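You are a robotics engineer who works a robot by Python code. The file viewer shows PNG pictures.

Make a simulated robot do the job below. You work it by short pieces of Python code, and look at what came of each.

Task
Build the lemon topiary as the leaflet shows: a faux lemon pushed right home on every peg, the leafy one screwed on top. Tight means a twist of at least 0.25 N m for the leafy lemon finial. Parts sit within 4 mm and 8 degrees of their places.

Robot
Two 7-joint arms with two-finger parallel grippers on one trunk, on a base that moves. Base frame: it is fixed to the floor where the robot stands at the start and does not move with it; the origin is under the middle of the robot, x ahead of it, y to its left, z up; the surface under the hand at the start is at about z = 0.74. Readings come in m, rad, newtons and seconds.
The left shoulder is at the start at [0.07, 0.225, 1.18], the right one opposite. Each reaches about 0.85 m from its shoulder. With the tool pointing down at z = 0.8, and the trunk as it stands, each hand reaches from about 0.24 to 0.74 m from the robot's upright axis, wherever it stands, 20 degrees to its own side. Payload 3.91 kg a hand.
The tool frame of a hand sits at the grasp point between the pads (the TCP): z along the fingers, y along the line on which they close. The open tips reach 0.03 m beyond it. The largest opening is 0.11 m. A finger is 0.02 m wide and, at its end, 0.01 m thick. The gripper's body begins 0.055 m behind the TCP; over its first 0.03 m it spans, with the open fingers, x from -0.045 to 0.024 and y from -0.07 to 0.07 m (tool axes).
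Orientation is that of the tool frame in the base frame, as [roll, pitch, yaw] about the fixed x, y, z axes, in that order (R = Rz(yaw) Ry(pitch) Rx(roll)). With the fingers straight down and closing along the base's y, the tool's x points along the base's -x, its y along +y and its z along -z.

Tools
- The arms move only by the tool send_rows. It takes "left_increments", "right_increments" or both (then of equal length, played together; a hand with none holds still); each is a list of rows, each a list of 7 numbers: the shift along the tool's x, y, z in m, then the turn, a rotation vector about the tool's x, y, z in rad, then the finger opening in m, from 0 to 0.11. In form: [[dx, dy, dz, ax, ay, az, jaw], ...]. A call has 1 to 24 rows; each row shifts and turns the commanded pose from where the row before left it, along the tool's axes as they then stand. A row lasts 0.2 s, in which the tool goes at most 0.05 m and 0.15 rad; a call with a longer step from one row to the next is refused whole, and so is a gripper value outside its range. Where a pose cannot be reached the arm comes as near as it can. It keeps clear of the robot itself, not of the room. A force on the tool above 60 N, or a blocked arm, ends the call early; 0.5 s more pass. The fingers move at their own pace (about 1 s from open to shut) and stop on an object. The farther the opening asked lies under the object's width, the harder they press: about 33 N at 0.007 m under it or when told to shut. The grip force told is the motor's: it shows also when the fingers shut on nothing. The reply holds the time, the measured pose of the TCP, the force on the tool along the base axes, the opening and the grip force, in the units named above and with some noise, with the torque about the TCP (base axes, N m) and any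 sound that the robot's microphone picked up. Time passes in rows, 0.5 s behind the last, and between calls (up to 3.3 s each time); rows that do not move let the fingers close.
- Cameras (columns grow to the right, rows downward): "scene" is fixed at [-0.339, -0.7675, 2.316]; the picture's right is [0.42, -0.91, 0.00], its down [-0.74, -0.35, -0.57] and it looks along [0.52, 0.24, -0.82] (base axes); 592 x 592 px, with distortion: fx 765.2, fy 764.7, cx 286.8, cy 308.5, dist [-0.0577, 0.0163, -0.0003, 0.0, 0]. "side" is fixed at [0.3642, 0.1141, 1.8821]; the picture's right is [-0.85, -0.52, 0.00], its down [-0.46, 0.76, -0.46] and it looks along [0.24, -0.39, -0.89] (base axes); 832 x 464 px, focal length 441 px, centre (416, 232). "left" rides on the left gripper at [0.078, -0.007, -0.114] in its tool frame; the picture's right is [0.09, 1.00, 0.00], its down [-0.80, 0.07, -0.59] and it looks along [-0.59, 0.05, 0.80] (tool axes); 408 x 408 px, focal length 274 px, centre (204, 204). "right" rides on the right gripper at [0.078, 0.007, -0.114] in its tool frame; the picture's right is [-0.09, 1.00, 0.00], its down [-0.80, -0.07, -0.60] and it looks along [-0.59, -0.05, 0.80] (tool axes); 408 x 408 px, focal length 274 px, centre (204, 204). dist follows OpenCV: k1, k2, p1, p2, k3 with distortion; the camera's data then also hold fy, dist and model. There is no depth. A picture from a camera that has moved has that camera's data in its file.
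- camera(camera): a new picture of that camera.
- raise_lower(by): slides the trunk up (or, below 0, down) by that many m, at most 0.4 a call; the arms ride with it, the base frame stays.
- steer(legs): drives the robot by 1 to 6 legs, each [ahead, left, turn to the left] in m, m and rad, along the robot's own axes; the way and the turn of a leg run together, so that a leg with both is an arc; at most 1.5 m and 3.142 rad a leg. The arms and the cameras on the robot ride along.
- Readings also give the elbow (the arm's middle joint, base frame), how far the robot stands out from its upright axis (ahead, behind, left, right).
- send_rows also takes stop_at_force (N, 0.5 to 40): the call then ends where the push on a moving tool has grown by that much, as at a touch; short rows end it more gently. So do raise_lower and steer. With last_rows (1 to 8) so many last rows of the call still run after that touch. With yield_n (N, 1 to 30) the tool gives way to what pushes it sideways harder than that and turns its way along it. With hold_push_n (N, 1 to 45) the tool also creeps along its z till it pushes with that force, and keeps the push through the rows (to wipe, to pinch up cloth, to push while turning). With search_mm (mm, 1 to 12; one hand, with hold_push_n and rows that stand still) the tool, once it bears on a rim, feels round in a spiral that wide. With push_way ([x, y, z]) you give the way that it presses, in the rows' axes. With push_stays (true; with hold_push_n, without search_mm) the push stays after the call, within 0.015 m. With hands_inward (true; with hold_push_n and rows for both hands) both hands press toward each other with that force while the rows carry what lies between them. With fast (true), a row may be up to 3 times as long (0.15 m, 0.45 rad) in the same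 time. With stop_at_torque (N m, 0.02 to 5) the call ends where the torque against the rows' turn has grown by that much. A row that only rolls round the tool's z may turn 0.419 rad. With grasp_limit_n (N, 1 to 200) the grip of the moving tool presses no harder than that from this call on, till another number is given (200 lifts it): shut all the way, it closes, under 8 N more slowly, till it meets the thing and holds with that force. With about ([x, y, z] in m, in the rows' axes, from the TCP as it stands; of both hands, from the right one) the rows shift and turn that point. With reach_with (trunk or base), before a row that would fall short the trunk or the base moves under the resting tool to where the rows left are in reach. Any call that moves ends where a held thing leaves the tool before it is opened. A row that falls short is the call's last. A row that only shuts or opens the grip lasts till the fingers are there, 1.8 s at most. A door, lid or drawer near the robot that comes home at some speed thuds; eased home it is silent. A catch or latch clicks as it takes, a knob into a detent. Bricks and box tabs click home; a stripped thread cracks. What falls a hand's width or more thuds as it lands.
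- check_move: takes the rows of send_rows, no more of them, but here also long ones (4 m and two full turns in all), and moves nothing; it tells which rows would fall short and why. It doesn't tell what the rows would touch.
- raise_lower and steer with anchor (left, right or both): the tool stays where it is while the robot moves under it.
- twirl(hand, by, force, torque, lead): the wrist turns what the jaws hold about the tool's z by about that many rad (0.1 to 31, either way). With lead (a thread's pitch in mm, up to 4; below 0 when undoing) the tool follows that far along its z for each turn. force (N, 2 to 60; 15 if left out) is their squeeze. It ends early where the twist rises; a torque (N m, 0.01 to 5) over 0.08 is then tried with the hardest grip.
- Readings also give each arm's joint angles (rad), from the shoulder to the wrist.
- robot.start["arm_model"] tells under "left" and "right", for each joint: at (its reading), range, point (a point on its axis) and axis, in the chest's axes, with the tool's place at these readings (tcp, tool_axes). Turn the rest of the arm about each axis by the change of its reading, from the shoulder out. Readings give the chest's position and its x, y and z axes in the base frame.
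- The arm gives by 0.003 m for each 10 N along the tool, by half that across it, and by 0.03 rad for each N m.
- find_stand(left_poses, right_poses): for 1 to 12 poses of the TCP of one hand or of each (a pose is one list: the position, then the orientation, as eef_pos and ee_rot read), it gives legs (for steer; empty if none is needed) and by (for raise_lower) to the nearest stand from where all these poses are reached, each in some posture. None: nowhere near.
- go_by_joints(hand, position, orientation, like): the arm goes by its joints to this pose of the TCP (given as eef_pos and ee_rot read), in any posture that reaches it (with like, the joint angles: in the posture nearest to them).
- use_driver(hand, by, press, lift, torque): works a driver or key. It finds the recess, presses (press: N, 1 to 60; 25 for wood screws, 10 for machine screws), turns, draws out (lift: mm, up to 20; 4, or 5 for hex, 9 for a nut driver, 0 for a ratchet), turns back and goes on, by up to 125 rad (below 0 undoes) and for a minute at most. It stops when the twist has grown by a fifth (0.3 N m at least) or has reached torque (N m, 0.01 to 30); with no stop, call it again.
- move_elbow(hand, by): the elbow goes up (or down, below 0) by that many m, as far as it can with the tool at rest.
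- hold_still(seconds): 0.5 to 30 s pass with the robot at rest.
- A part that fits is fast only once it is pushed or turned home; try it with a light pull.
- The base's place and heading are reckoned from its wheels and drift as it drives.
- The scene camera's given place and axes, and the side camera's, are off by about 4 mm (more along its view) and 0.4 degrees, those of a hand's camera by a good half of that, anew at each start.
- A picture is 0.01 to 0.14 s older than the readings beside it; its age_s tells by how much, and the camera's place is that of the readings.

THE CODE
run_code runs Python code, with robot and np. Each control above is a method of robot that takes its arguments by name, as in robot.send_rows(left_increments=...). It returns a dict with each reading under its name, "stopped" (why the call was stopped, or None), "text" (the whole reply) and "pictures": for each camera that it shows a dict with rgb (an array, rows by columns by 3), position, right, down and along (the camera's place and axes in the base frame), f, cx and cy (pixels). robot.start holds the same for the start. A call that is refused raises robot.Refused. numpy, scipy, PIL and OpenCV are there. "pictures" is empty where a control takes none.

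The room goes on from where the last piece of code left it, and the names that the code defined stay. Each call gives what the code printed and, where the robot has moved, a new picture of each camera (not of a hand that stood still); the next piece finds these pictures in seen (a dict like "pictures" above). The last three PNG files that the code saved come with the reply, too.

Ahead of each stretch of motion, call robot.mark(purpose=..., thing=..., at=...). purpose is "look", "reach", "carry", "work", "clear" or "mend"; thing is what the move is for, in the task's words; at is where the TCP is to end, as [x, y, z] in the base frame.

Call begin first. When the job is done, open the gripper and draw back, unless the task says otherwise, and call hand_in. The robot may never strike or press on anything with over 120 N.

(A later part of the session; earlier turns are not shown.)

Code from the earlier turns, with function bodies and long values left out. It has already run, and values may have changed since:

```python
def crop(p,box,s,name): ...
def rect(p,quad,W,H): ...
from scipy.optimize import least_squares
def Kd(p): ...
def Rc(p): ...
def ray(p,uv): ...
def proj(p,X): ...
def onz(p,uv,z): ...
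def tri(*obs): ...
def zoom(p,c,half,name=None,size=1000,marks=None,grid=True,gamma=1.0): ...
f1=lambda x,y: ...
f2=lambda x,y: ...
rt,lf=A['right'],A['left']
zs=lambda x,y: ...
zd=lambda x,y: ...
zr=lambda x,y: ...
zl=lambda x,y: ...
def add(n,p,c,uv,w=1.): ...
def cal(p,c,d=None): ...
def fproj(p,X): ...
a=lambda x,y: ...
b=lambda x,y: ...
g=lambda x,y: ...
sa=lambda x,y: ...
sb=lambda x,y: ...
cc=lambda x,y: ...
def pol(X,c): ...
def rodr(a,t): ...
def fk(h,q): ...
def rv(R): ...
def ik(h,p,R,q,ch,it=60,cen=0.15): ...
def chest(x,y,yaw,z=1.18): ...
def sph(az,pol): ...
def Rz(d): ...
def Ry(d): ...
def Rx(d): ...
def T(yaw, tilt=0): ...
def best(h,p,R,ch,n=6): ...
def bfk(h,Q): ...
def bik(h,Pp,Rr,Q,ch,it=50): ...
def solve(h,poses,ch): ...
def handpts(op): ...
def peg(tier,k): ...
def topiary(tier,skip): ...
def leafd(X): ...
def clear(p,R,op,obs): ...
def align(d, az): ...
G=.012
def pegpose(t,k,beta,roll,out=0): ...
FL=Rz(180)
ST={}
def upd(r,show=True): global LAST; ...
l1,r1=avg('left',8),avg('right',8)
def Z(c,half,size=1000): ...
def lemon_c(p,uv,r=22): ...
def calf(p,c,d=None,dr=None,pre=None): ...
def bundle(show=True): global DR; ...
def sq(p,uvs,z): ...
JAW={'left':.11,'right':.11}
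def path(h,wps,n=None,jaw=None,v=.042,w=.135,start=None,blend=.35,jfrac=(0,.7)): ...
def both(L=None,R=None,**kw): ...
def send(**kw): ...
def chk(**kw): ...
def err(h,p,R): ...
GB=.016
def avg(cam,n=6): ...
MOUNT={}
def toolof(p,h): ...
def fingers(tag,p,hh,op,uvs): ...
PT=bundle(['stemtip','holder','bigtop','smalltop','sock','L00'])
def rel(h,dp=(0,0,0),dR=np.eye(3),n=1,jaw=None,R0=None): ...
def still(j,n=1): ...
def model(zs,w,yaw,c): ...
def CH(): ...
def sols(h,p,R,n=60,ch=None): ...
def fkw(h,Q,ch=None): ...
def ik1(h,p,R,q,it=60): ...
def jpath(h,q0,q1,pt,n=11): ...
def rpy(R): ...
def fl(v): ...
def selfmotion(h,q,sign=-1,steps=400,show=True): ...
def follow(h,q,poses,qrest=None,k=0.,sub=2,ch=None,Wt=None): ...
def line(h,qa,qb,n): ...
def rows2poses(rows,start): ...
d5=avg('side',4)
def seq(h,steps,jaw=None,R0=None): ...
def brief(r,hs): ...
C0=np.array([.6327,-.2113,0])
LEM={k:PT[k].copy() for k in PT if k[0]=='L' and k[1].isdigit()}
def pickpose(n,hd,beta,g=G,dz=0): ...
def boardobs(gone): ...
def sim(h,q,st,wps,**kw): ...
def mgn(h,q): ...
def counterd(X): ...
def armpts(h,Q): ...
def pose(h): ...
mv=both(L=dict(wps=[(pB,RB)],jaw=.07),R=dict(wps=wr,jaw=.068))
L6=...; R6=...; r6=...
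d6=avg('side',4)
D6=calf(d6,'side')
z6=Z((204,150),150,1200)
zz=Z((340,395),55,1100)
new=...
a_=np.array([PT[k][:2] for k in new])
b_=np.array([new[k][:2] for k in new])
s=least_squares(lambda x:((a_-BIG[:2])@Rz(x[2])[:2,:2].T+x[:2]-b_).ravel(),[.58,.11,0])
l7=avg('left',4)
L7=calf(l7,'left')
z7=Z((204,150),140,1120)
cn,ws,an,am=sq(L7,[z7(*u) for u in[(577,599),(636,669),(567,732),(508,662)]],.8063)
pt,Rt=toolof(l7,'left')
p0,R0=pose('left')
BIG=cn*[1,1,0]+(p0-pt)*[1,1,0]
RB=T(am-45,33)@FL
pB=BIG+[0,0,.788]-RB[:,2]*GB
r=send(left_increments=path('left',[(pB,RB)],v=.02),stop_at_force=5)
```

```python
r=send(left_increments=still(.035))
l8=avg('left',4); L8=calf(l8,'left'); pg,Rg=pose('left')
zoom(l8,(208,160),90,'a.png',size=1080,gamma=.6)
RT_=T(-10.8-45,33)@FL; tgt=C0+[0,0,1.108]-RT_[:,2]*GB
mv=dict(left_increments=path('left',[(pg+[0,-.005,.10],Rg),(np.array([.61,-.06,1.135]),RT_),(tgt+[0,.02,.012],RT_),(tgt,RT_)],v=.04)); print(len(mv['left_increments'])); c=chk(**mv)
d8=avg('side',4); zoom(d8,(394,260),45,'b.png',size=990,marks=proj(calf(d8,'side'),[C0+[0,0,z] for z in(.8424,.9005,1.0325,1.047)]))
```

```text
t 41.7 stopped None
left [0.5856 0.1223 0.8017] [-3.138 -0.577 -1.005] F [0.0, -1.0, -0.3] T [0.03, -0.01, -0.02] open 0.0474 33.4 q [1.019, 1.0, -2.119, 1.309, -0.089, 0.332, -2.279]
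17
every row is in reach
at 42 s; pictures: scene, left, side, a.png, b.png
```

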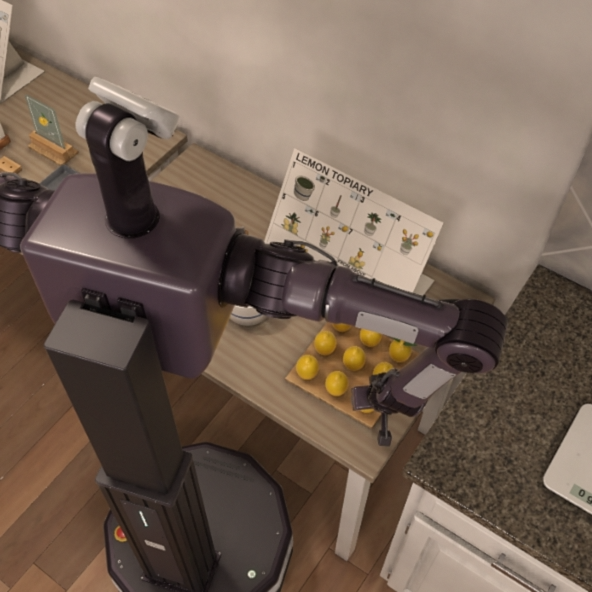

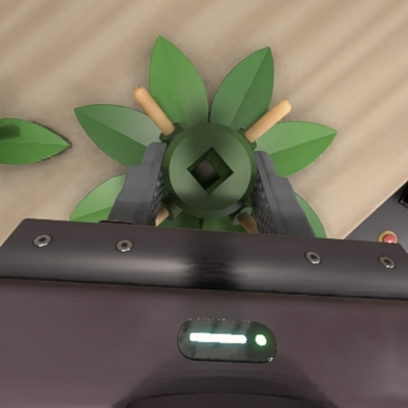

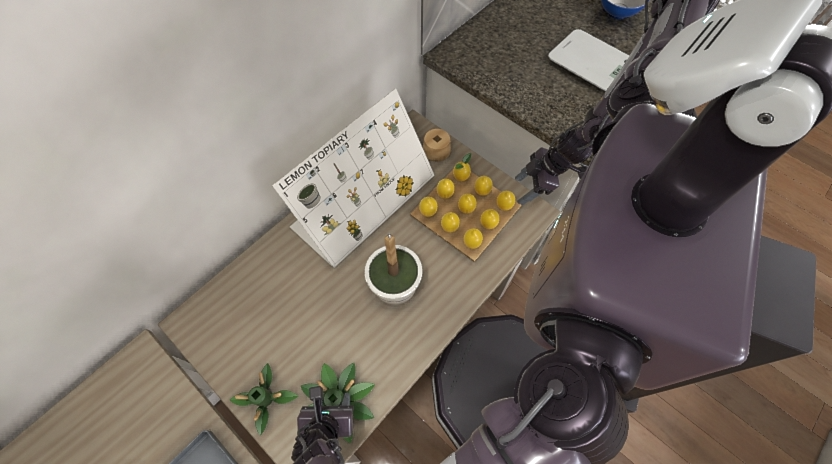

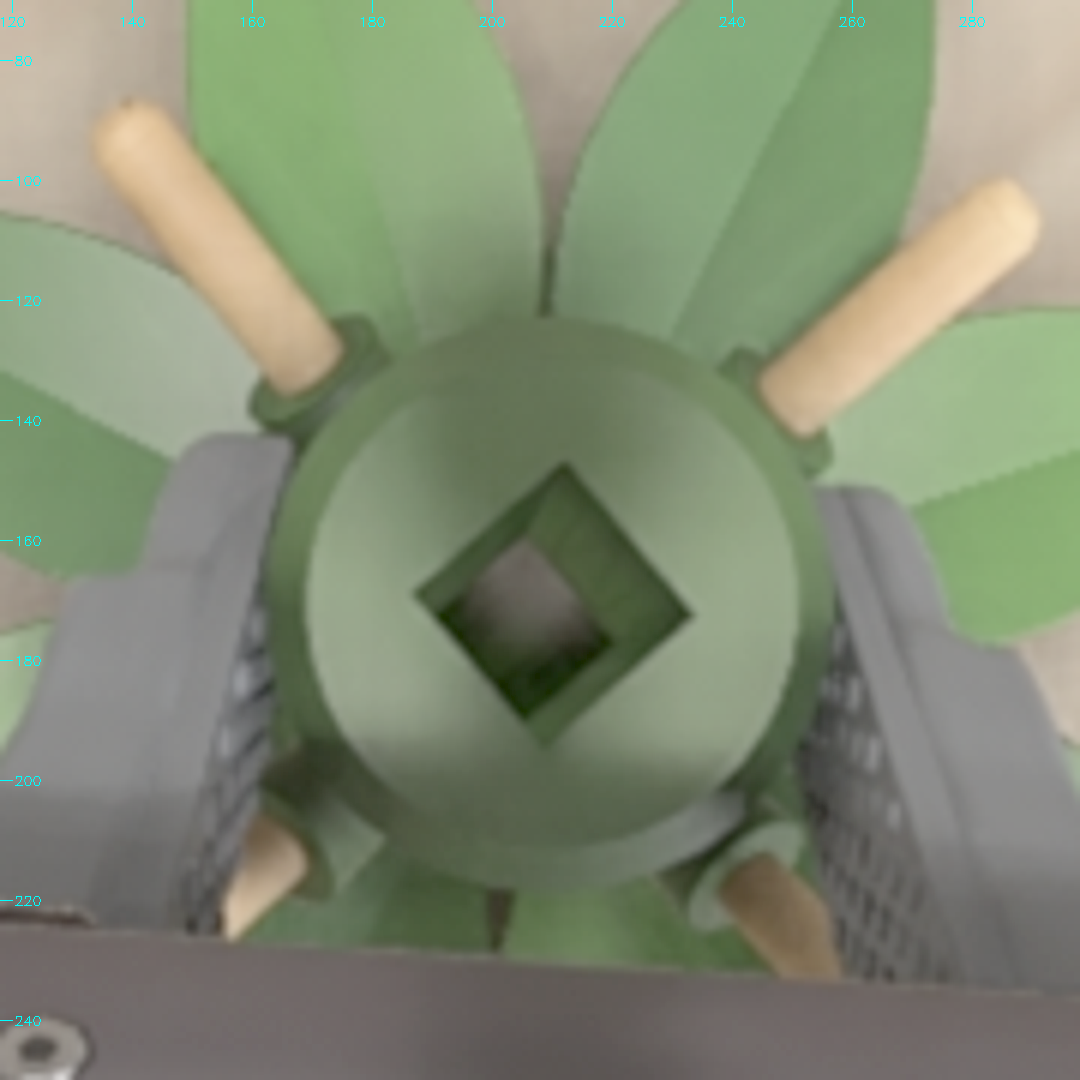

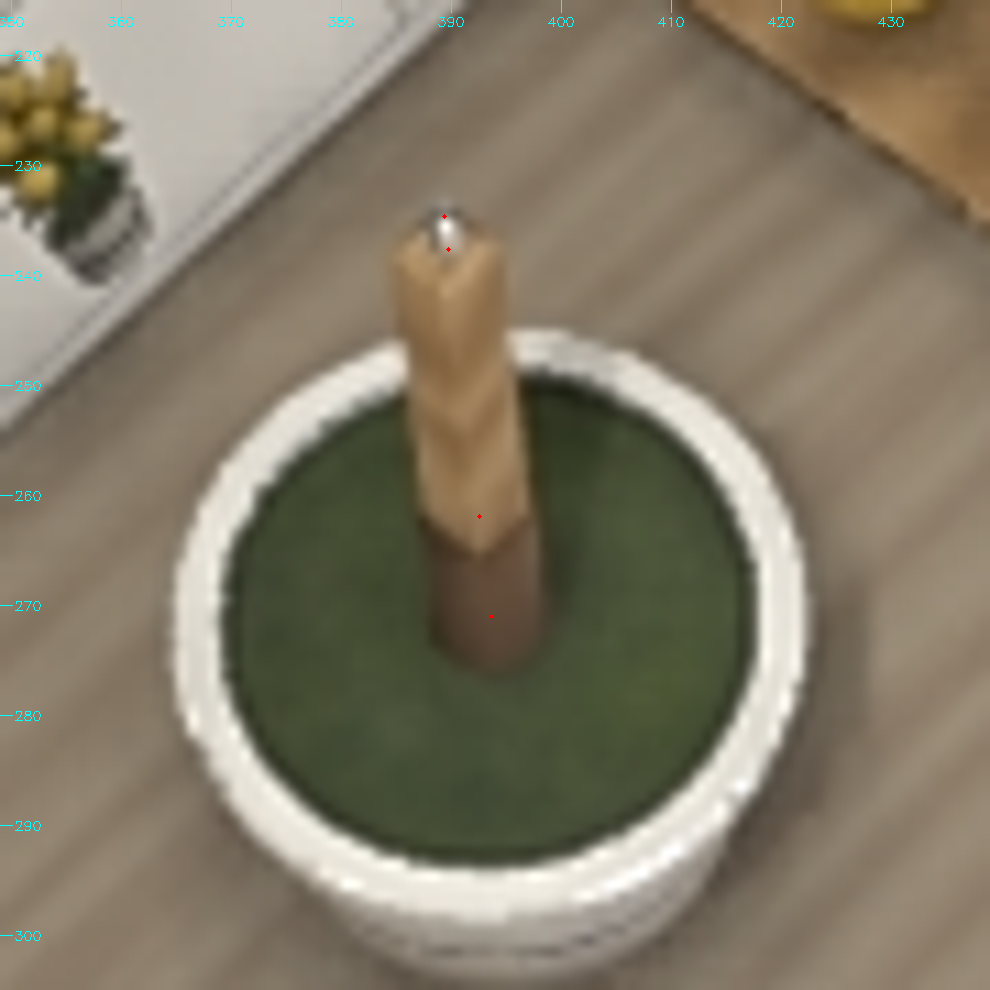

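```python
robot.mark(purpose='carry',thing='big leaf crown',at=fl(tgt))
r=send(**mv); err('left',tgt,RT_)
l9=avg('left',6); L9=calf(l9,'left'); zoom(l9,(208,172),40,'a.png',size=1040,gamma=.6); d9=avg('side',4); zoom(d9,(390,235),60,'b.png',size=1080)
```

```text
t 46.2 stopped None
left [ 0.6273 -0.2067  1.124 ] [-3.14  -0.578 -0.982] F [0.2, 0.1, -1.2] T [0.01, -0.02, 0.01] open 0.0473 33.2 q [1.62, 0.667, -1.74, 2.124, -0.873, -0.222, -1.307]
left miss mm [-0.8 -2.   2.7] deg [-0.04 -0.17 -0.47]
at 46 s; pictures: scene, left, side, a.png, b.png
```

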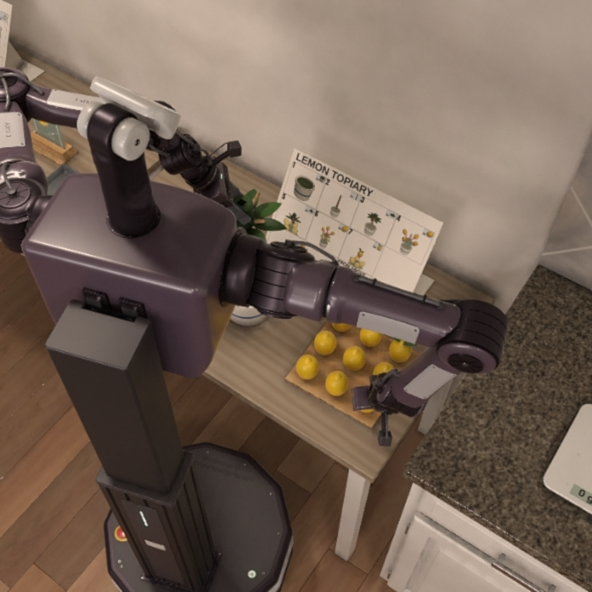

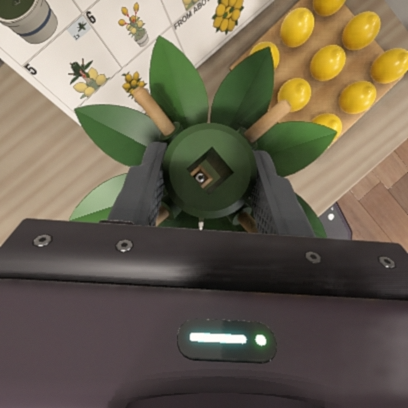

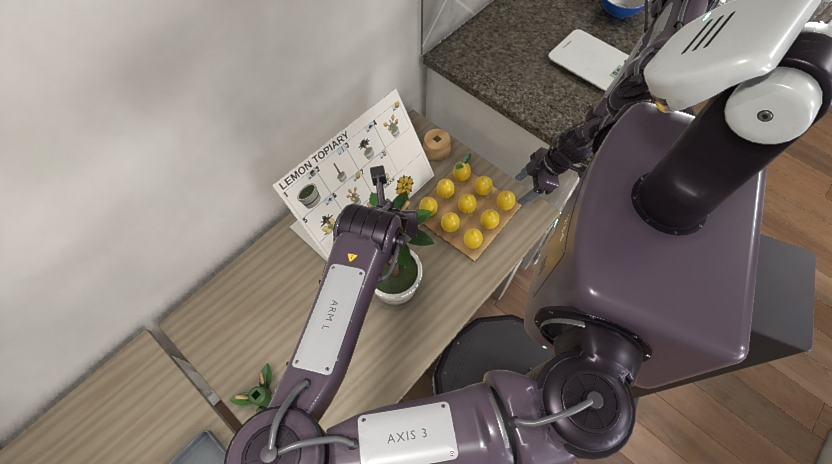

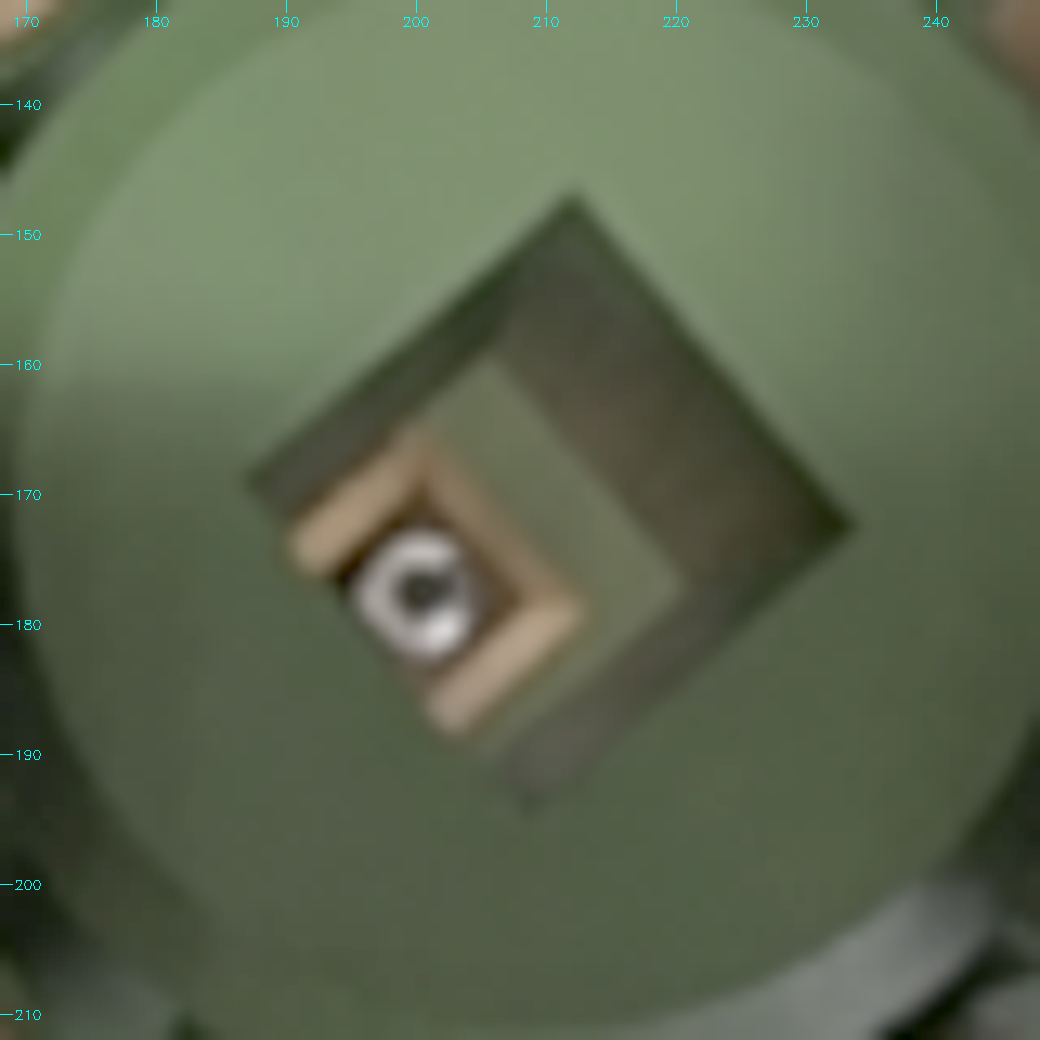

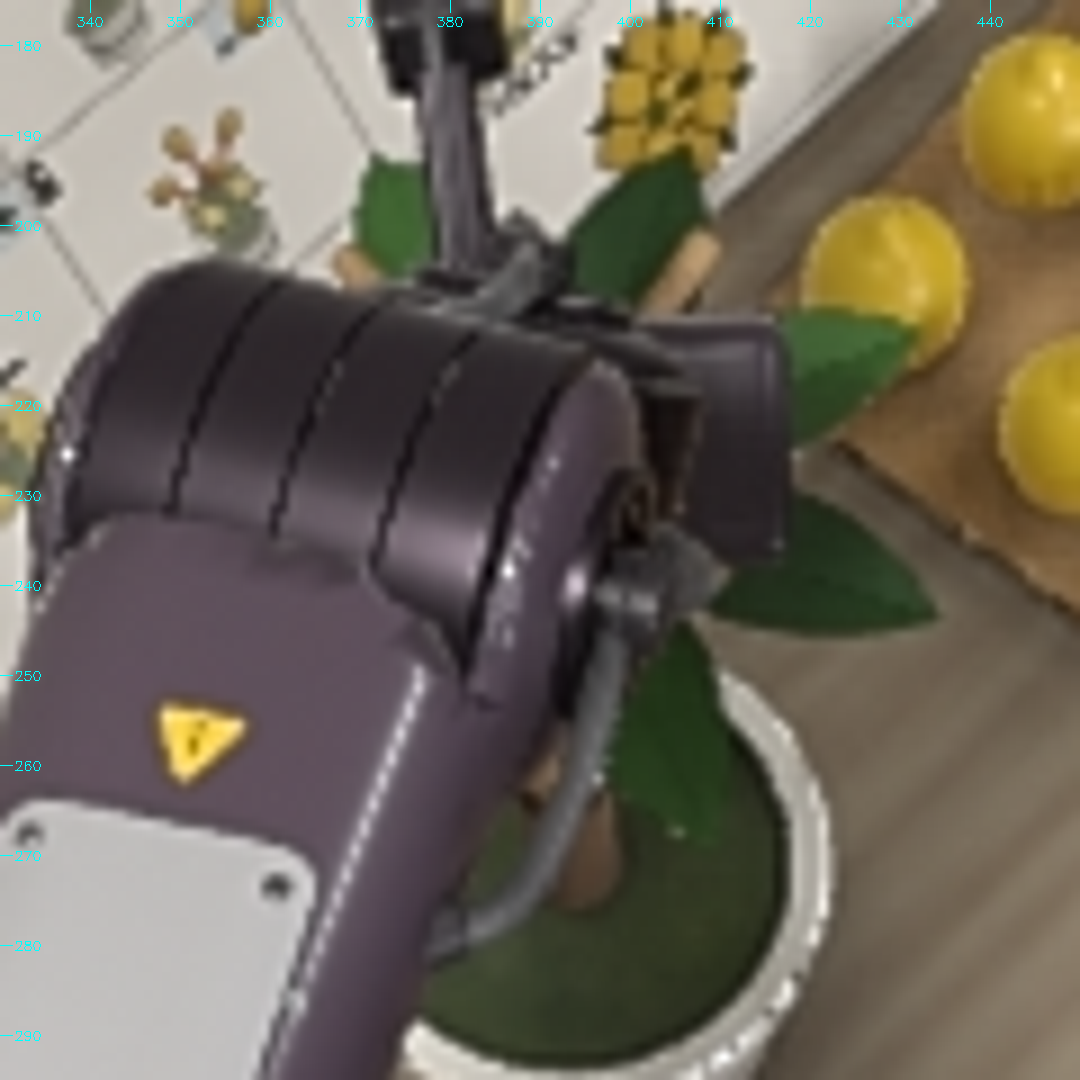

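```python
z9=Z((208,172),40,1040); pt,Rt=toolof(l9,'left'); pt8,_=toolof(l8,'left'); dz=pt[2]-pt8[2]; print(pt,dz)
top=sq(L9,[z9(*u) for u in[(574,187),(858,523),(527,815),(243,482)]],.8063+dz); print('bore top',top)
a_,b_=[onz(L9,z9(*u),.7405+dz) for u in[(495,357),(686,585)]]; w_=np.linalg.norm(b_-a_); an=np.degrees(np.arctan2(*(b_-a_)[1::-1])); print('bore bottom',(a_+b_)/2+sph(an-90,90)*w_/2,w_,an)
a_,b_=[onz(L9,z9(*u),1.028) for u in[(417,423),(588,611)]]; w_=np.linalg.norm(b_-a_); an=np.degrees(np.arctan2(*(b_-a_)[1::-1])); print('stem',(a_+b_)/2+sph(an-90,90)*w_/2,w_,an)
a_,b_=[onz(L9,z9(*u),1.028) for u in[(588,611),(452,735)]]; print(np.degrees(np.arctan2(*(b_-a_)[1::-1])))
print('stud',onz(L9,z9(418,592),1.045),'cam',L9['position'])
```

```text
[ 0.6266 -0.2055  1.1243] 0.32408956047187354
bore top (array([ 0.632 , -0.2135,  1.1304]), array([16.3, 16.2, 16.3, 16.1]), array([-10.5, -11.3, -10.8, -11.6]), np.float64(-11.1))
bore bottom [ 0.6318 -0.2139  1.0646] 0.01640109275246452 168.22779677877895
stem [ 0.6334 -0.2115  1.028 ] 0.0166026042476693 170.44871222298042
80.15756869062922
stud [ 0.6335 -0.2116  1.045 ] cam [ 0.6343 -0.2022  1.2621]
at 46 s; pictures: none, as the robot has not moved
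```

```python
robot.mark(purpose='work',thing='big leaf crown down the stem',at=[.629,-.204,.96])
p0,R0=pose('left'); R1_=Rz(.9)@R0
rows=rel('left',(.0016,.0024,-.012),Rz(.9),1,R0=R0)+seq('left',[(0,0,-.02)]*8,R0=R1_)
r=send(left_increments=rows,stop_at_force=6)
```

```text
t 53.5 stopped stopped in row 9 (left hand): the force on the tool changed by as much as was asked; the commanded pose now lies on the row's line, as far along as the tool got
left [ 0.6269 -0.2023  0.9641] [-3.135 -0.583 -0.971] F [-0.3, -0.6, 0.5] T [-0.02, -0.1, -0.04] open 0.0473 33.3 q [1.311, 0.6, -1.957, 1.883, -0.489, -0.386, -1.665]
at 53 s; pictures: scene, left, side
```

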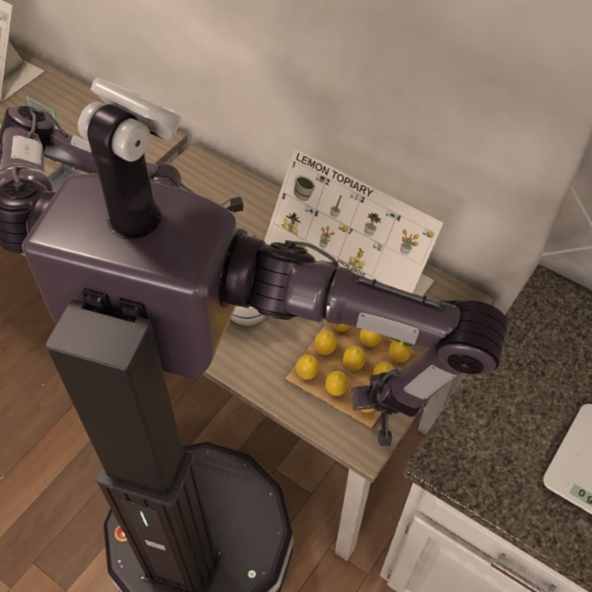

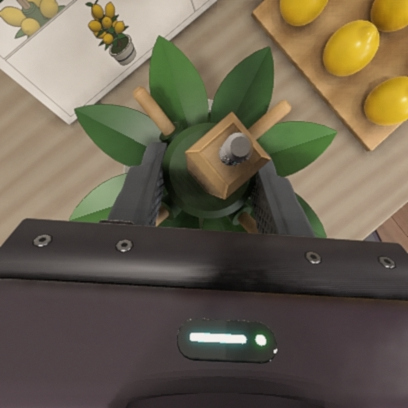

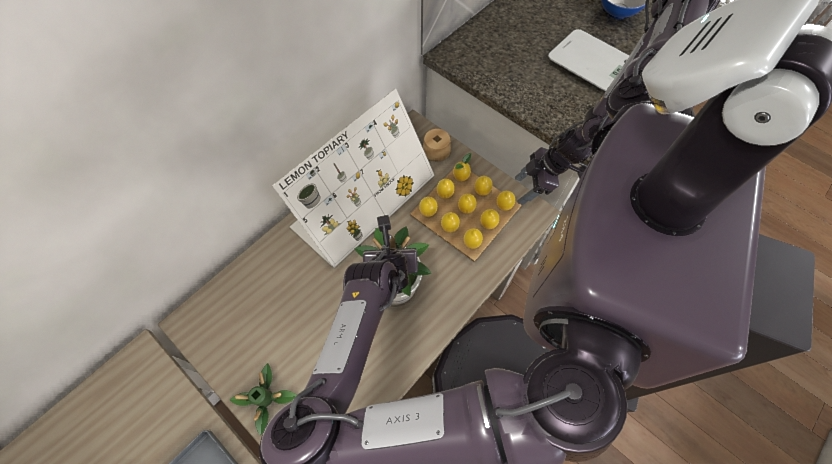

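```python
R0=pose('left')[1]
r=send(left_increments=still(JAW['left'],4),hold_push_n=12,push_way=fl(R0.T@[0,0,-1]))
from scipy.ndimage import map_coordinates, gaussian_filter
def projs(p,X):
    c=(np.atleast_2d(X)-p['position'])@Rc(p).T
    return np.c_[p['f']*c[:,0]/c[:,2]+p['cx'],p['f']*c[:,1]/c[:,2]+p['cy']] if 'dist' not in p else proj(p,X)
def ell_sil(p,c,ax,a,b,n=72):
    """silhouette of a spheroid: pixels and the height of each point along the axis"""
    ax=ax/np.linalg.norm(ax); M=a*np.eye(3)+(b-a)*np.outer(ax,ax); o=np.linalg.solve(M,p['position']-c); d=np.linalg.norm(o); o_=o/d
    u=np.cross(o_,p['right']); u/=np.linalg.norm(u); v=np.cross(o_,u); t=np.linspace(0,2*np.pi,n,endpoint=False)
    S=o_/d+np.sqrt(1-1/d**2)*(np.outer(np.cos(t),u)+np.outer(np.sin(t),v)); return projs(p,S@M+c),S@ax
def yel(p):
    im=p['rgb'].astype(float)+4; return np.clip(1-im[...,2]/im[...,1],0,.8)
def edges(p,uv,reach,Y=None):
    Y=yel(p) if Y is None else Y; tg=np.roll(uv,-1,0)-np.roll(uv,1,0); nr=np.c_[tg[:,1],-tg[:,0]]; nr/=np.linalg.norm(nr,axis=1)[:,None]
    if ((uv-uv.mean(0))*nr).sum()<0: nr=-nr
    s=np.arange(-reach,reach+.01,.25); X=uv[:,None]+nr[:,None]*s[None,:,None]
    im=p['rgb'].astype(float); ch=gaussian_filter((im[...,0]+im[...,1])/2-im[...,2],.5)
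    pr=map_coordinates(ch,[X[...,1]-.5,X[...,0]-.5],order=3,mode='nearest'); y=map_coordinates(Y,[X[...,1]-.5,X[...,0]-.5],order=1,mode='nearest')
    gr=-np.gradient(pr,axis=1)*4; k=gr.argmax(1); i=np.arange(len(uv))
    ok=(k>1)&(k<len(s)-2)&(gr[i,k]>9)&(y[:,0]>.5)&(y[:,-1]<.5)
    return X[i,k],nr,ok
def lemfit(p,c,ax,a,b,free='c',reach=5,name=None,prior=None,hmax=.8,hmin=-.9):
    c=np.array(c,float); ax=np.array(ax,float); Y=yel(p)
    for rc in(reach,3,2.5):
        uv,hh=ell_sil(p,c,ax,a,b); E,nr,ok=edges(p,uv,rc,Y); ok&=(hh<hmax)&(hh>hmin)
        c0=c.copy()
        def un(x): return c0+x[:3],ax,(a+x[3] if 'a' in free else a),(b+x[4] if 'b' in free else b)
        def f(x):
            r_=((ell_sil(p,*un(x))[0]-E)*nr).sum(1)[ok]/.3
            return np.r_[r_,x[3:]*300,prior(c0+x[:3]) if prior else x[:3]*50]
        s=least_squares(f,np.zeros(5),x_scale=.001,loss='soft_l1'); c,ax,a,b=un(s.x)
    if name: zoom(p,uv.mean(0),int(np.ptp(uv[:,1])*.7),name,size=800,marks=np.vstack([E[ok],ell_sil(p,c,ax,a,b,200)[0]]))
    return c,a,b,int(ok.sum()),round(float(s.fun[:ok.sum()].std()*.3),2)
UP=np.array([0,0,1.])
print(LEM['L02'],PT['L02'])
print(lemfit(R6,PT['L02'],UP,.026,.031,'cab',prior=lambda c:[(c[2]-.7838)/.0001],name='a.png'))
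RT=calf(rt,'right');R1=calf(r1,'right');L1=calf(l1,'left')
for nm,C,n in(('rt',RT,'L02'),('rt',RT,'L01'),('rt',RT,'L11'),('r1',R1,'L21'),('l1',L1,'L20')): print(nm,n,PT[n],lemfit(C,PT[n],UP,.026,.031,'cab',reach=3,prior=lambda c:[(c[2]-.7838)/.0001]))
```

```text
t 54.5 stopped None
left [ 0.6273 -0.2026  0.9639] [-3.136 -0.583 -0.96 ] F [1.2, 1.4, 11.9] T [0.04, -0.07, 0.0] open 0.0473 33.5 q [1.309, 0.597, -1.953, 1.878, -0.49, -0.387, -1.656]
[ 0.4877 -0.5845  0.7834] [ 0.4877 -0.5845  0.7834]
(array([ 0.4885, -0.5844,  0.7838]), np.float64(0.026005185885852405), np.float64(0.03488434898536996), 54, 0.14)
rt L02 [ 0.4877 -0.5845  0.7834] (array([ 0.4875, -0.5847,  0.7838]), np.float64(0.025540073120200027), np.float64(0.03514835001707271), 72, 0.16)
rt L01 [ 0.4998 -0.5056  0.7828] (array([ 0.4992, -0.5059,  0.7838]), np.float64(0.02542396449552946), np.float64(0.03604854598360826), 72, 0.11)
rt L11 [ 0.5789 -0.5173  0.7835] (array([ 0.5783, -0.5177,  0.7838]), np.float64(0.02557639789173199), np.float64(0.03366073234934488), 67, 0.23)
r1 L21 [ 0.6576 -0.5284  0.7835] (array([ 0.6575, -0.5286,  0.7838]), np.float64(0.025338050831672742), np.float64(0.0369427334087784), 72, 0.13)
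l1 L20 [ 0.6692 -0.4494  0.7838] (array([ 0.6696, -0.449 ,  0.7838]), np.float64(0.025507245383179018), np.float64(0.03493968702631817), 72, 0.15)
at 54 s; pictures: scene, side, a.png
```

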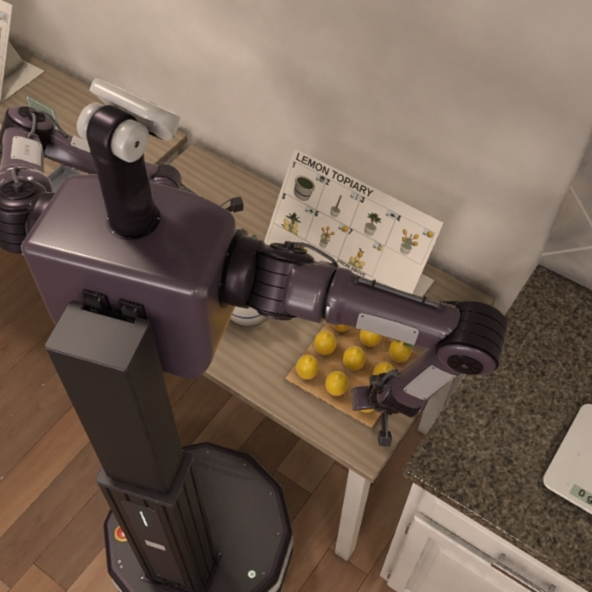

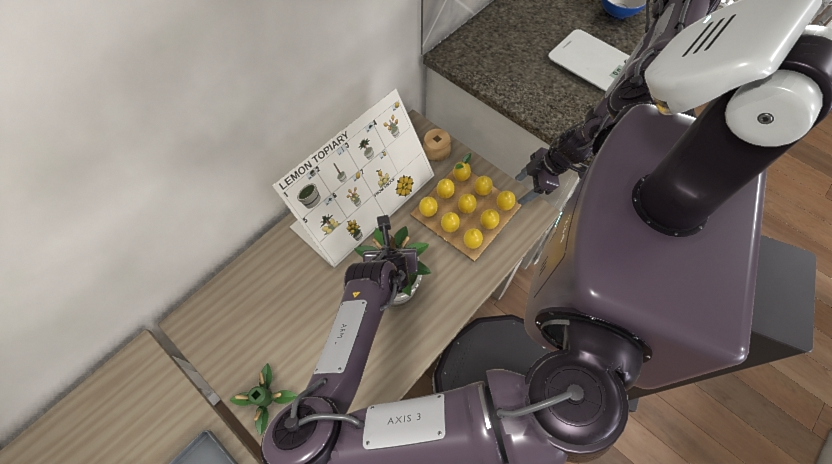

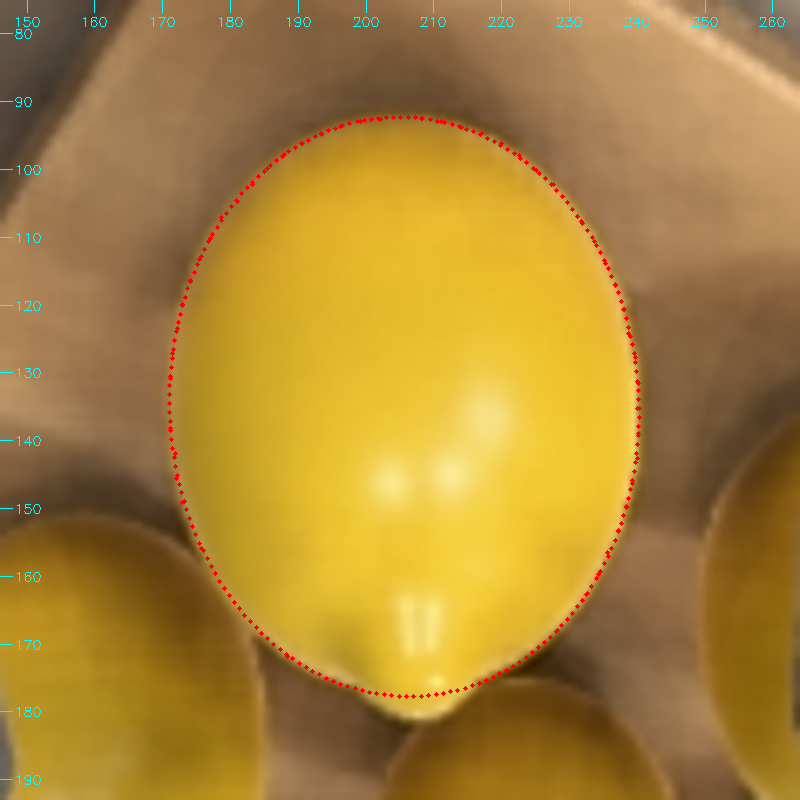

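```python
ZC=.902; C0=np.array([.633,-.2113,0]); YAW=-10.3
def tippose(az,r_,z,tilt):
    R=T(az-180,tilt)@FL; return C0+sph(az,90)*r_+[0,0,z]-R[:,2]*.03,R
p0,R0=pose('left'); AZL=YAW+135
WL=[(p0-R0[:,2]*.065,R0),tippose(AZL,.135,.975,50),tippose(AZL,.135,.895,66),tippose(AZL,.09,.873,66),tippose(AZL,.05,.858,66)]
rowsL=path('left',WL,v=.035); Ps=rows2poses(rowsL,(p0,R0)); print(len(rowsL))
def bare():
    L=[tuple(x) for x in topiary(0,None) if x[3]<.025 and x[3]!=.008]
    for k in range(4):
        r_,d=peg(0,k); L+=[(*(r_+d*s),.004) for s in(0,.01,.02,.027)]
    return np.array(L)
ops=[.066]*3+[.03]+[0]*(len(rowsL)-4)
print([round(clear(p,R,o,bare())*1000) for (p,R),o in zip(Ps,ops)])
Q,e=follow('left',ST['left_joint angles'],Ps); print(np.round(Q[-1],2),e.max(),np.round(fkw('left',Q[-1])[2][0,3:6],2))
HL=handpts(0); HLw=np.c_[HL[:,:3]@WL[-1][1].T+WL[-1][0]-[0,0,.006],HL[:,3]]
for t,k,b,ro in[(0,0,48,0),(0,1,48,0),(0,2,48,0),(0,2,25,180),(0,3,25,180),(1,0,42,0),(1,1,42,0),(1,2,42,0)]: print(t,k,b,ro,[round(clear(*pegpose(t,k,b,ro,o),.064,HLw)*1000) for o in(0,.05)])
```

```text
13
[8, 11, 25, 38, 60, 67, 63, 49, 42, 27, 14, 3, 2]
[ 0.82  0.75 -2.08  1.55  0.5   0.14 -2.21] 9.464281524018974e-10 [[ 0.38  0.2   1.21]
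 [ 0.45  0.04  0.98]
 [ 0.49 -0.    0.95]]
0 0 48 0 [104, 146]
0 1 48 0 [39, 41]
0 2 48 0 [39, 41]
0 2 25 180 [21, 42]
0 3 25 180 [104, 148]
1 0 42 0 [100, 125]
1 1 42 0 [80, 67]
1 2 42 0 [100, 125]
at 54 s; pictures: none, as the robot has not moved
```

```python
robot.mark(purpose='clear',thing='big leaf crown',at=fl(WL[0][0]))
r=send(left_increments=seq('left',[(0,0,.004)])+still(.066))
p0,R0=pose('left')
rowsL=path('left',WL,v=.035)
for i,row in enumerate(rowsL): row[6]=.066 if i<3 else 0.
LEM['L02']=np.array([.4885,-.5844,.7838]); pk=pickpose('L02',30,25)
rowsR=path('right',[pk],n=len(rowsL),start=toolof(r6,'right'))
mv=dict(left_increments=rowsL,right_increments=rowsR); c=chk(**mv)
if 'every row is in reach' in c['text']:
    robot.mark(purpose='reach',thing='pot to steady it (left hand), first lemon (right hand)',at=fl(WL[-1][0]))
    r=send(**mv); err('left',*WL[-1]); err('right',*pk)
```

```text
t 55.7 stopped None
left [ 0.625  -0.2025  0.9622] [-3.138 -0.575 -0.964] F [0.8, -0.5, -0.6] T [-0.02, 0.02, 0.02] open 0.0661 0.0 q [1.306, 0.597, -1.955, 1.876, -0.494, -0.384, -1.66]
every row is in reach
t 58.7 stopped None
left [ 0.5889 -0.1464  0.8708] [-3.14  -1.153 -0.963] F [-0.2, -0.2, -0.2] T [0.02, -0.01, 0.01] open 0.0001 26.1 q [0.792, 0.764, -2.047, 1.559, 0.489, 0.152, -2.238]
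right [ 0.4847 -0.5883  0.7927] [ 3.141  0.437 -2.617] F [0.1, -0.6, -0.7] T [0.02, 0.01, 0.0] open 0.0673 0.1 q [0.606, 1.339, -2.093, 1.717, 0.333, -0.204, 1.206]
left miss mm [-0.2  0.9  0.6] deg [-0.07 -0.1   0.2 ]
right miss mm [ 0.5 -1.5 -1.6] deg [-0.   -0.01  0.09]
at 59 s; pictures: scene, right, left, side
```

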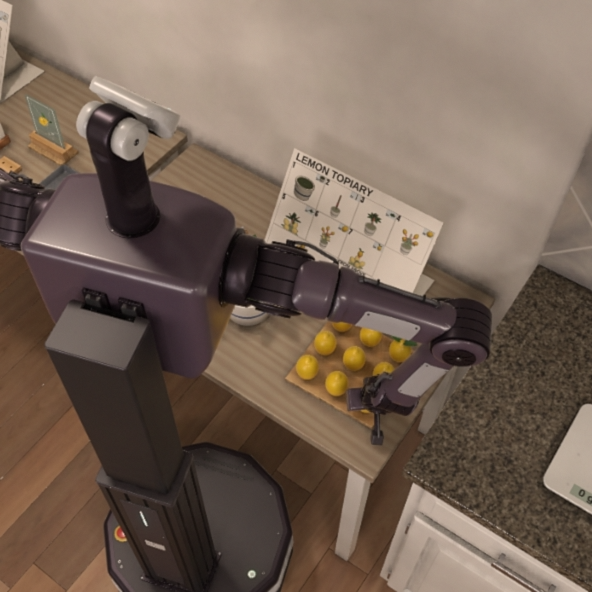

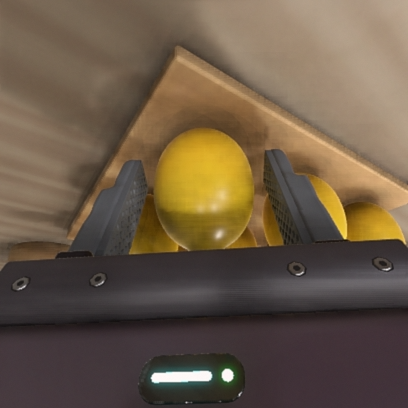

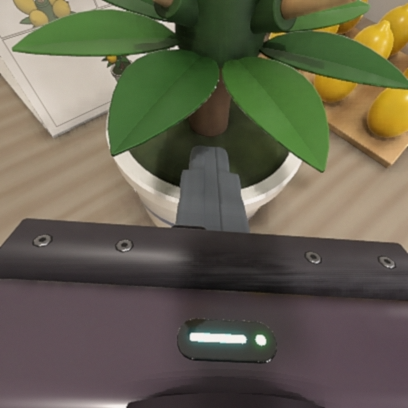

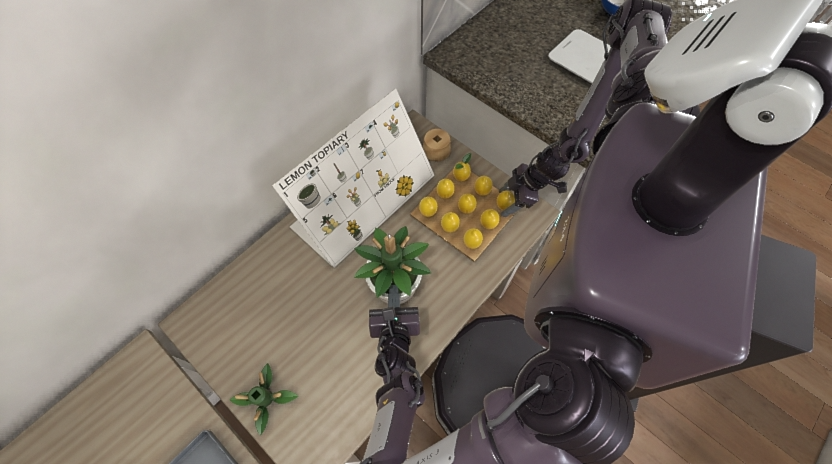

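```python
def toolcam(p,h):
    """the calibrated hand camera, placed in its tool's own frame"""
    t,M=MOUNT[h]; q=dict(p); q['position']=t; q['right'],q['down'],q['along']=M.T; return cal(q,h)
def inhand(p,beta,c0=None,name=None,**kw):
    ax=np.array([-np.sin(np.radians(beta)),0,-np.cos(np.radians(beta))])
    return lemfit(toolcam(p,'right'),[0,0,G] if c0 is None else c0,ax,.026,.035,'c',name=name,**kw)
r10=avg('right',4); print('before',inhand(r10,25,name='a.png',hmax=.6))
robot.mark(purpose='work',thing='hold the pot down',at=[.589,-.146,.864])
R0=pose('left')[1]
r=send(left_increments=still(0.,8),hold_push_n=25,push_way=fl(R0.T@[0,0,-1]),push_stays=True)
robot.mark(purpose='reach',thing='first lemon',at=fl(pk[0]))
r=send(right_increments=still(.04)); print(r['left_wrist_force'],r['left_eef_pos'])
r11=avg('right',4); print('after',inhand(r11,25,name='b.png',hmax=.6))
```

```text
before (array([-0.0008,  0.0003,  0.012 ]), 0.026, 0.035, 43, 0.41)
t 60.4 stopped None
left [ 0.5909 -0.1486  0.8593] [-3.135 -1.186 -0.972] F [-3.1, 1.0, 24.3] T [-0.27, -0.19, -0.01] open 0.0001 25.7 q [0.752, 0.723, -2.032, 1.475, 0.524, 0.202, -2.225]
t 61.4 stopped None
right [ 0.4836 -0.5873  0.7929] [ 3.141  0.436 -2.619] F [-0.4, 0.0, -0.7] T [0.0, 0.02, -0.02] open 0.051 33.1 q [0.607, 1.339, -2.091, 1.716, 0.328, -0.202, 1.208]
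[-2.3, 0.6, 24.7] [0.5909, -0.1486, 0.8593]
after (array([-0.0007,  0.0004,  0.0111]), 0.026, 0.035, 40, 0.41)
at 61 s; pictures: scene, right, left, side, a.png, b.png
```

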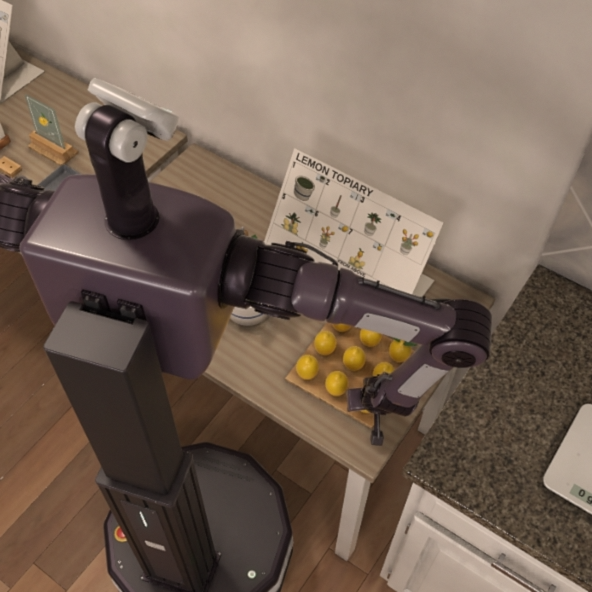

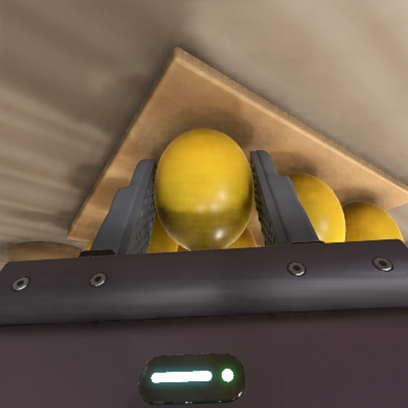

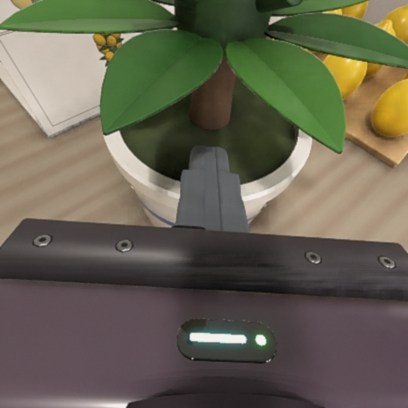

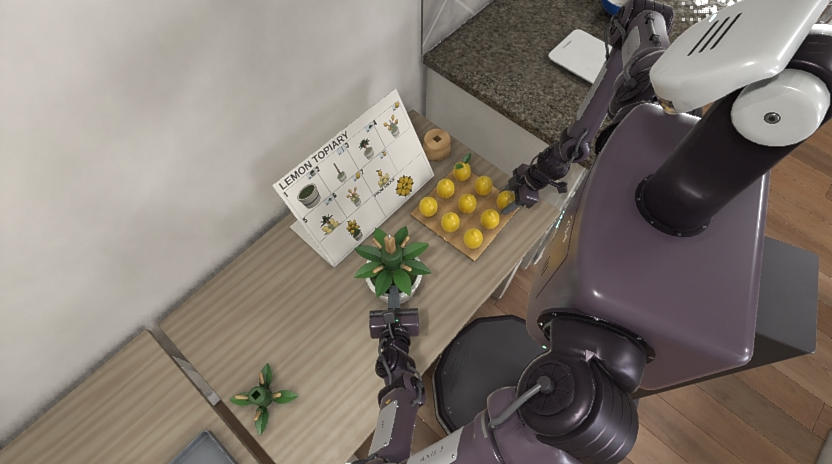

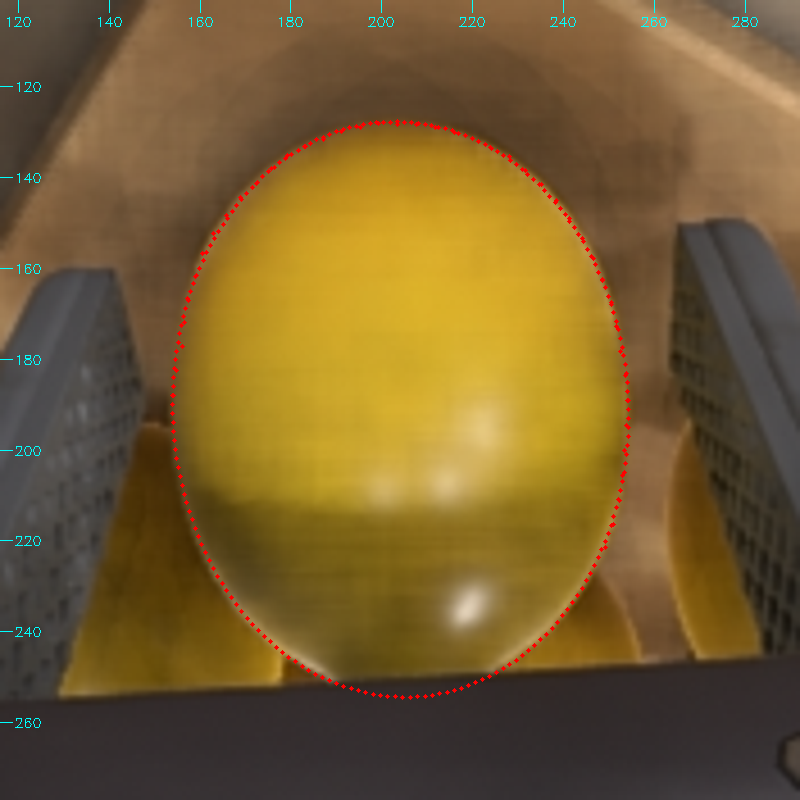

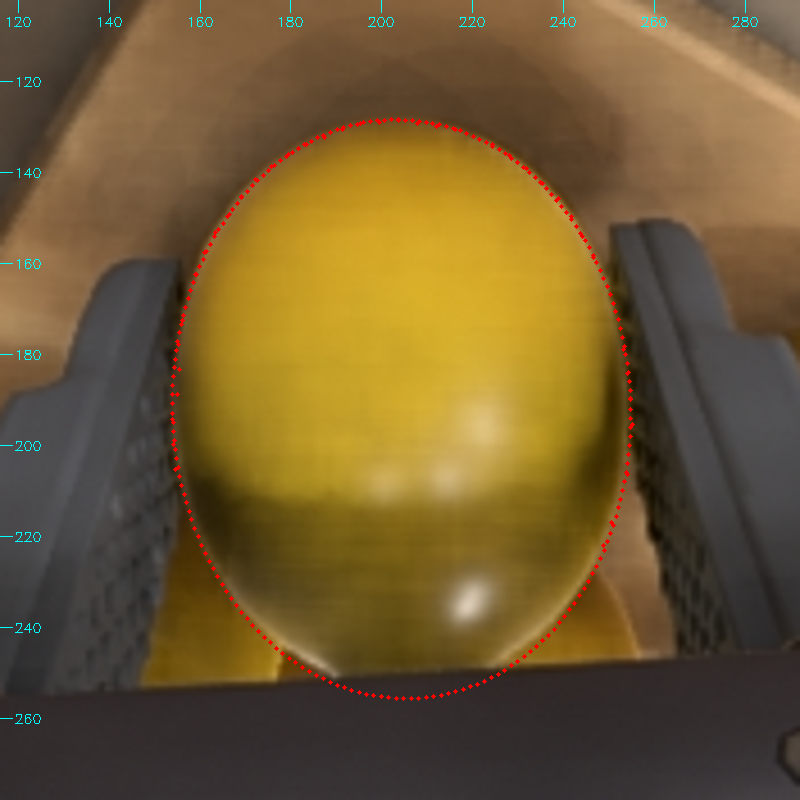

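```python
SEAT=.034
def lemonpose(root,d,beta,roll,out,cin):
    az=np.degrees(np.arctan2(d[1],d[0])); R=align(d,az)@T(roll,beta); return root+d*(SEAT+out)-R@cin,R
cin=np.array([-.0007,.0003,.0115]); root,d=peg(0,3)
pre=lemonpose(root,d,25,180,.043,cin); p0,R0=pose('right')
W=[(p0+[0,0,.065],R0),(np.array([.55,-.45,.95]),T(60,58)),pre]
mv=dict(right_increments=path('right',W)); print(len(mv['right_increments'])); c=chk(**mv)
Ps=rows2poses(mv['right_increments'],(p0,R0)); print(np.round([p+R@cin for p,R in Ps],3))
```

```text
14
every row is in reach
[[ 0.488 -0.585  0.79 ]
 [ 0.488 -0.585  0.812]
 [ 0.489 -0.582  0.844]
 [ 0.5   -0.56   0.864]
 [ 0.512 -0.535  0.881]
 [ 0.523 -0.51   0.898]
 [ 0.535 -0.484  0.915]
 [ 0.547 -0.459  0.931]
 [ 0.56  -0.429  0.945]
 [ 0.575 -0.396  0.956]
 [ 0.591 -0.361  0.964]
 [ 0.605 -0.331  0.972]
 [ 0.613 -0.313  0.977]
 [ 0.616 -0.307  0.978]]
at 61 s; pictures: scene, side
```

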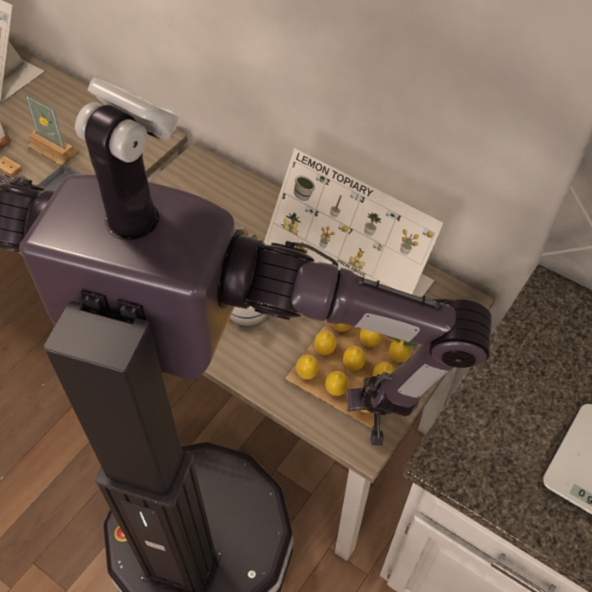

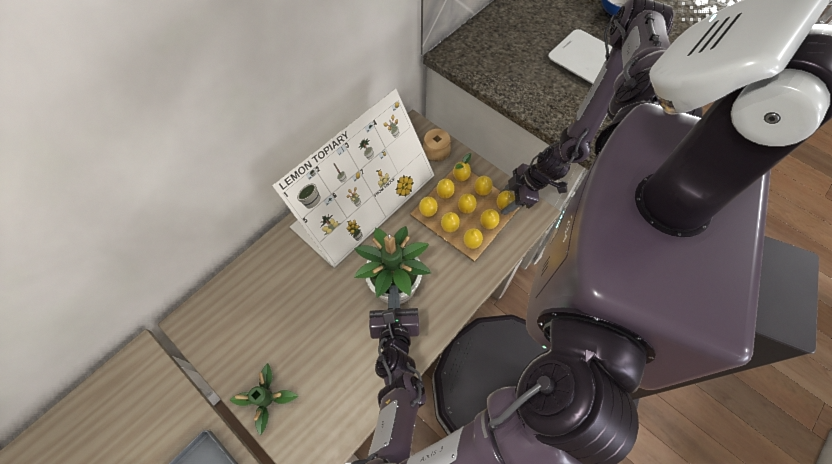

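```python
robot.mark(purpose='carry',thing='first lemon',at=fl(pre[0]))
r=send(right_increments=seq('right',[(0,0,.006),(0,0,.006)]),stop_at_force=4)
if not r['stopped'] and abs(r['right_wrist_force'][2])<2.5:
    r=send(right_increments=path('right',W)); err('right',*pre); print(r['left_wrist_force'])
    r12=avg('right',6); R12=calf(r12,'right'); print(inhand(r12,25,hmax=.6))
    def pegmarks(tier,ks=range(4)): return [peg(tier,k)[0]+peg(tier,k)[1]*s for k in ks for s in(0,.029)]
    zoom(r12,(204,130),130,'a.png',size=1300,marks=proj(R12,pegmarks(0)),gamma=.7)
    d12=avg('side',6); D12=calf(d12,'side'); zoom(d12,(400,245),45,'b.png',size=1080,marks=proj(D12,pegmarks(0)))
```

```text
t 62.9 stopped None
right [ 0.4849 -0.5869  0.8032] [ 3.141  0.436 -2.619] F [-0.4, 0.0, -0.3] T [0.0, 0.03, 0.0] open 0.051 33.4 q [0.618, 1.375, -2.084, 1.758, 0.312, -0.206, 1.194]
t 66.0 stopped None
right [ 0.6137 -0.3167  0.9809] [ 3.13   1.398 -1.764] F [0.1, -0.2, 0.7] T [0.01, -0.01, -0.01] open 0.051 33.8 q [0.82, 1.121, -1.868, 1.731, 0.356, 0.623, 0.862]
right miss mm [-1.1  1.8  0.8] deg [ 0.11  0.13 -0.09]
[-2.6, 0.5, 24.0]
(array([-0.0014,  0.0001,  0.0131]), 0.026, 0.035, 23, 0.15)
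at 66 s; pictures: scene, right, side, a.png, b.png
```

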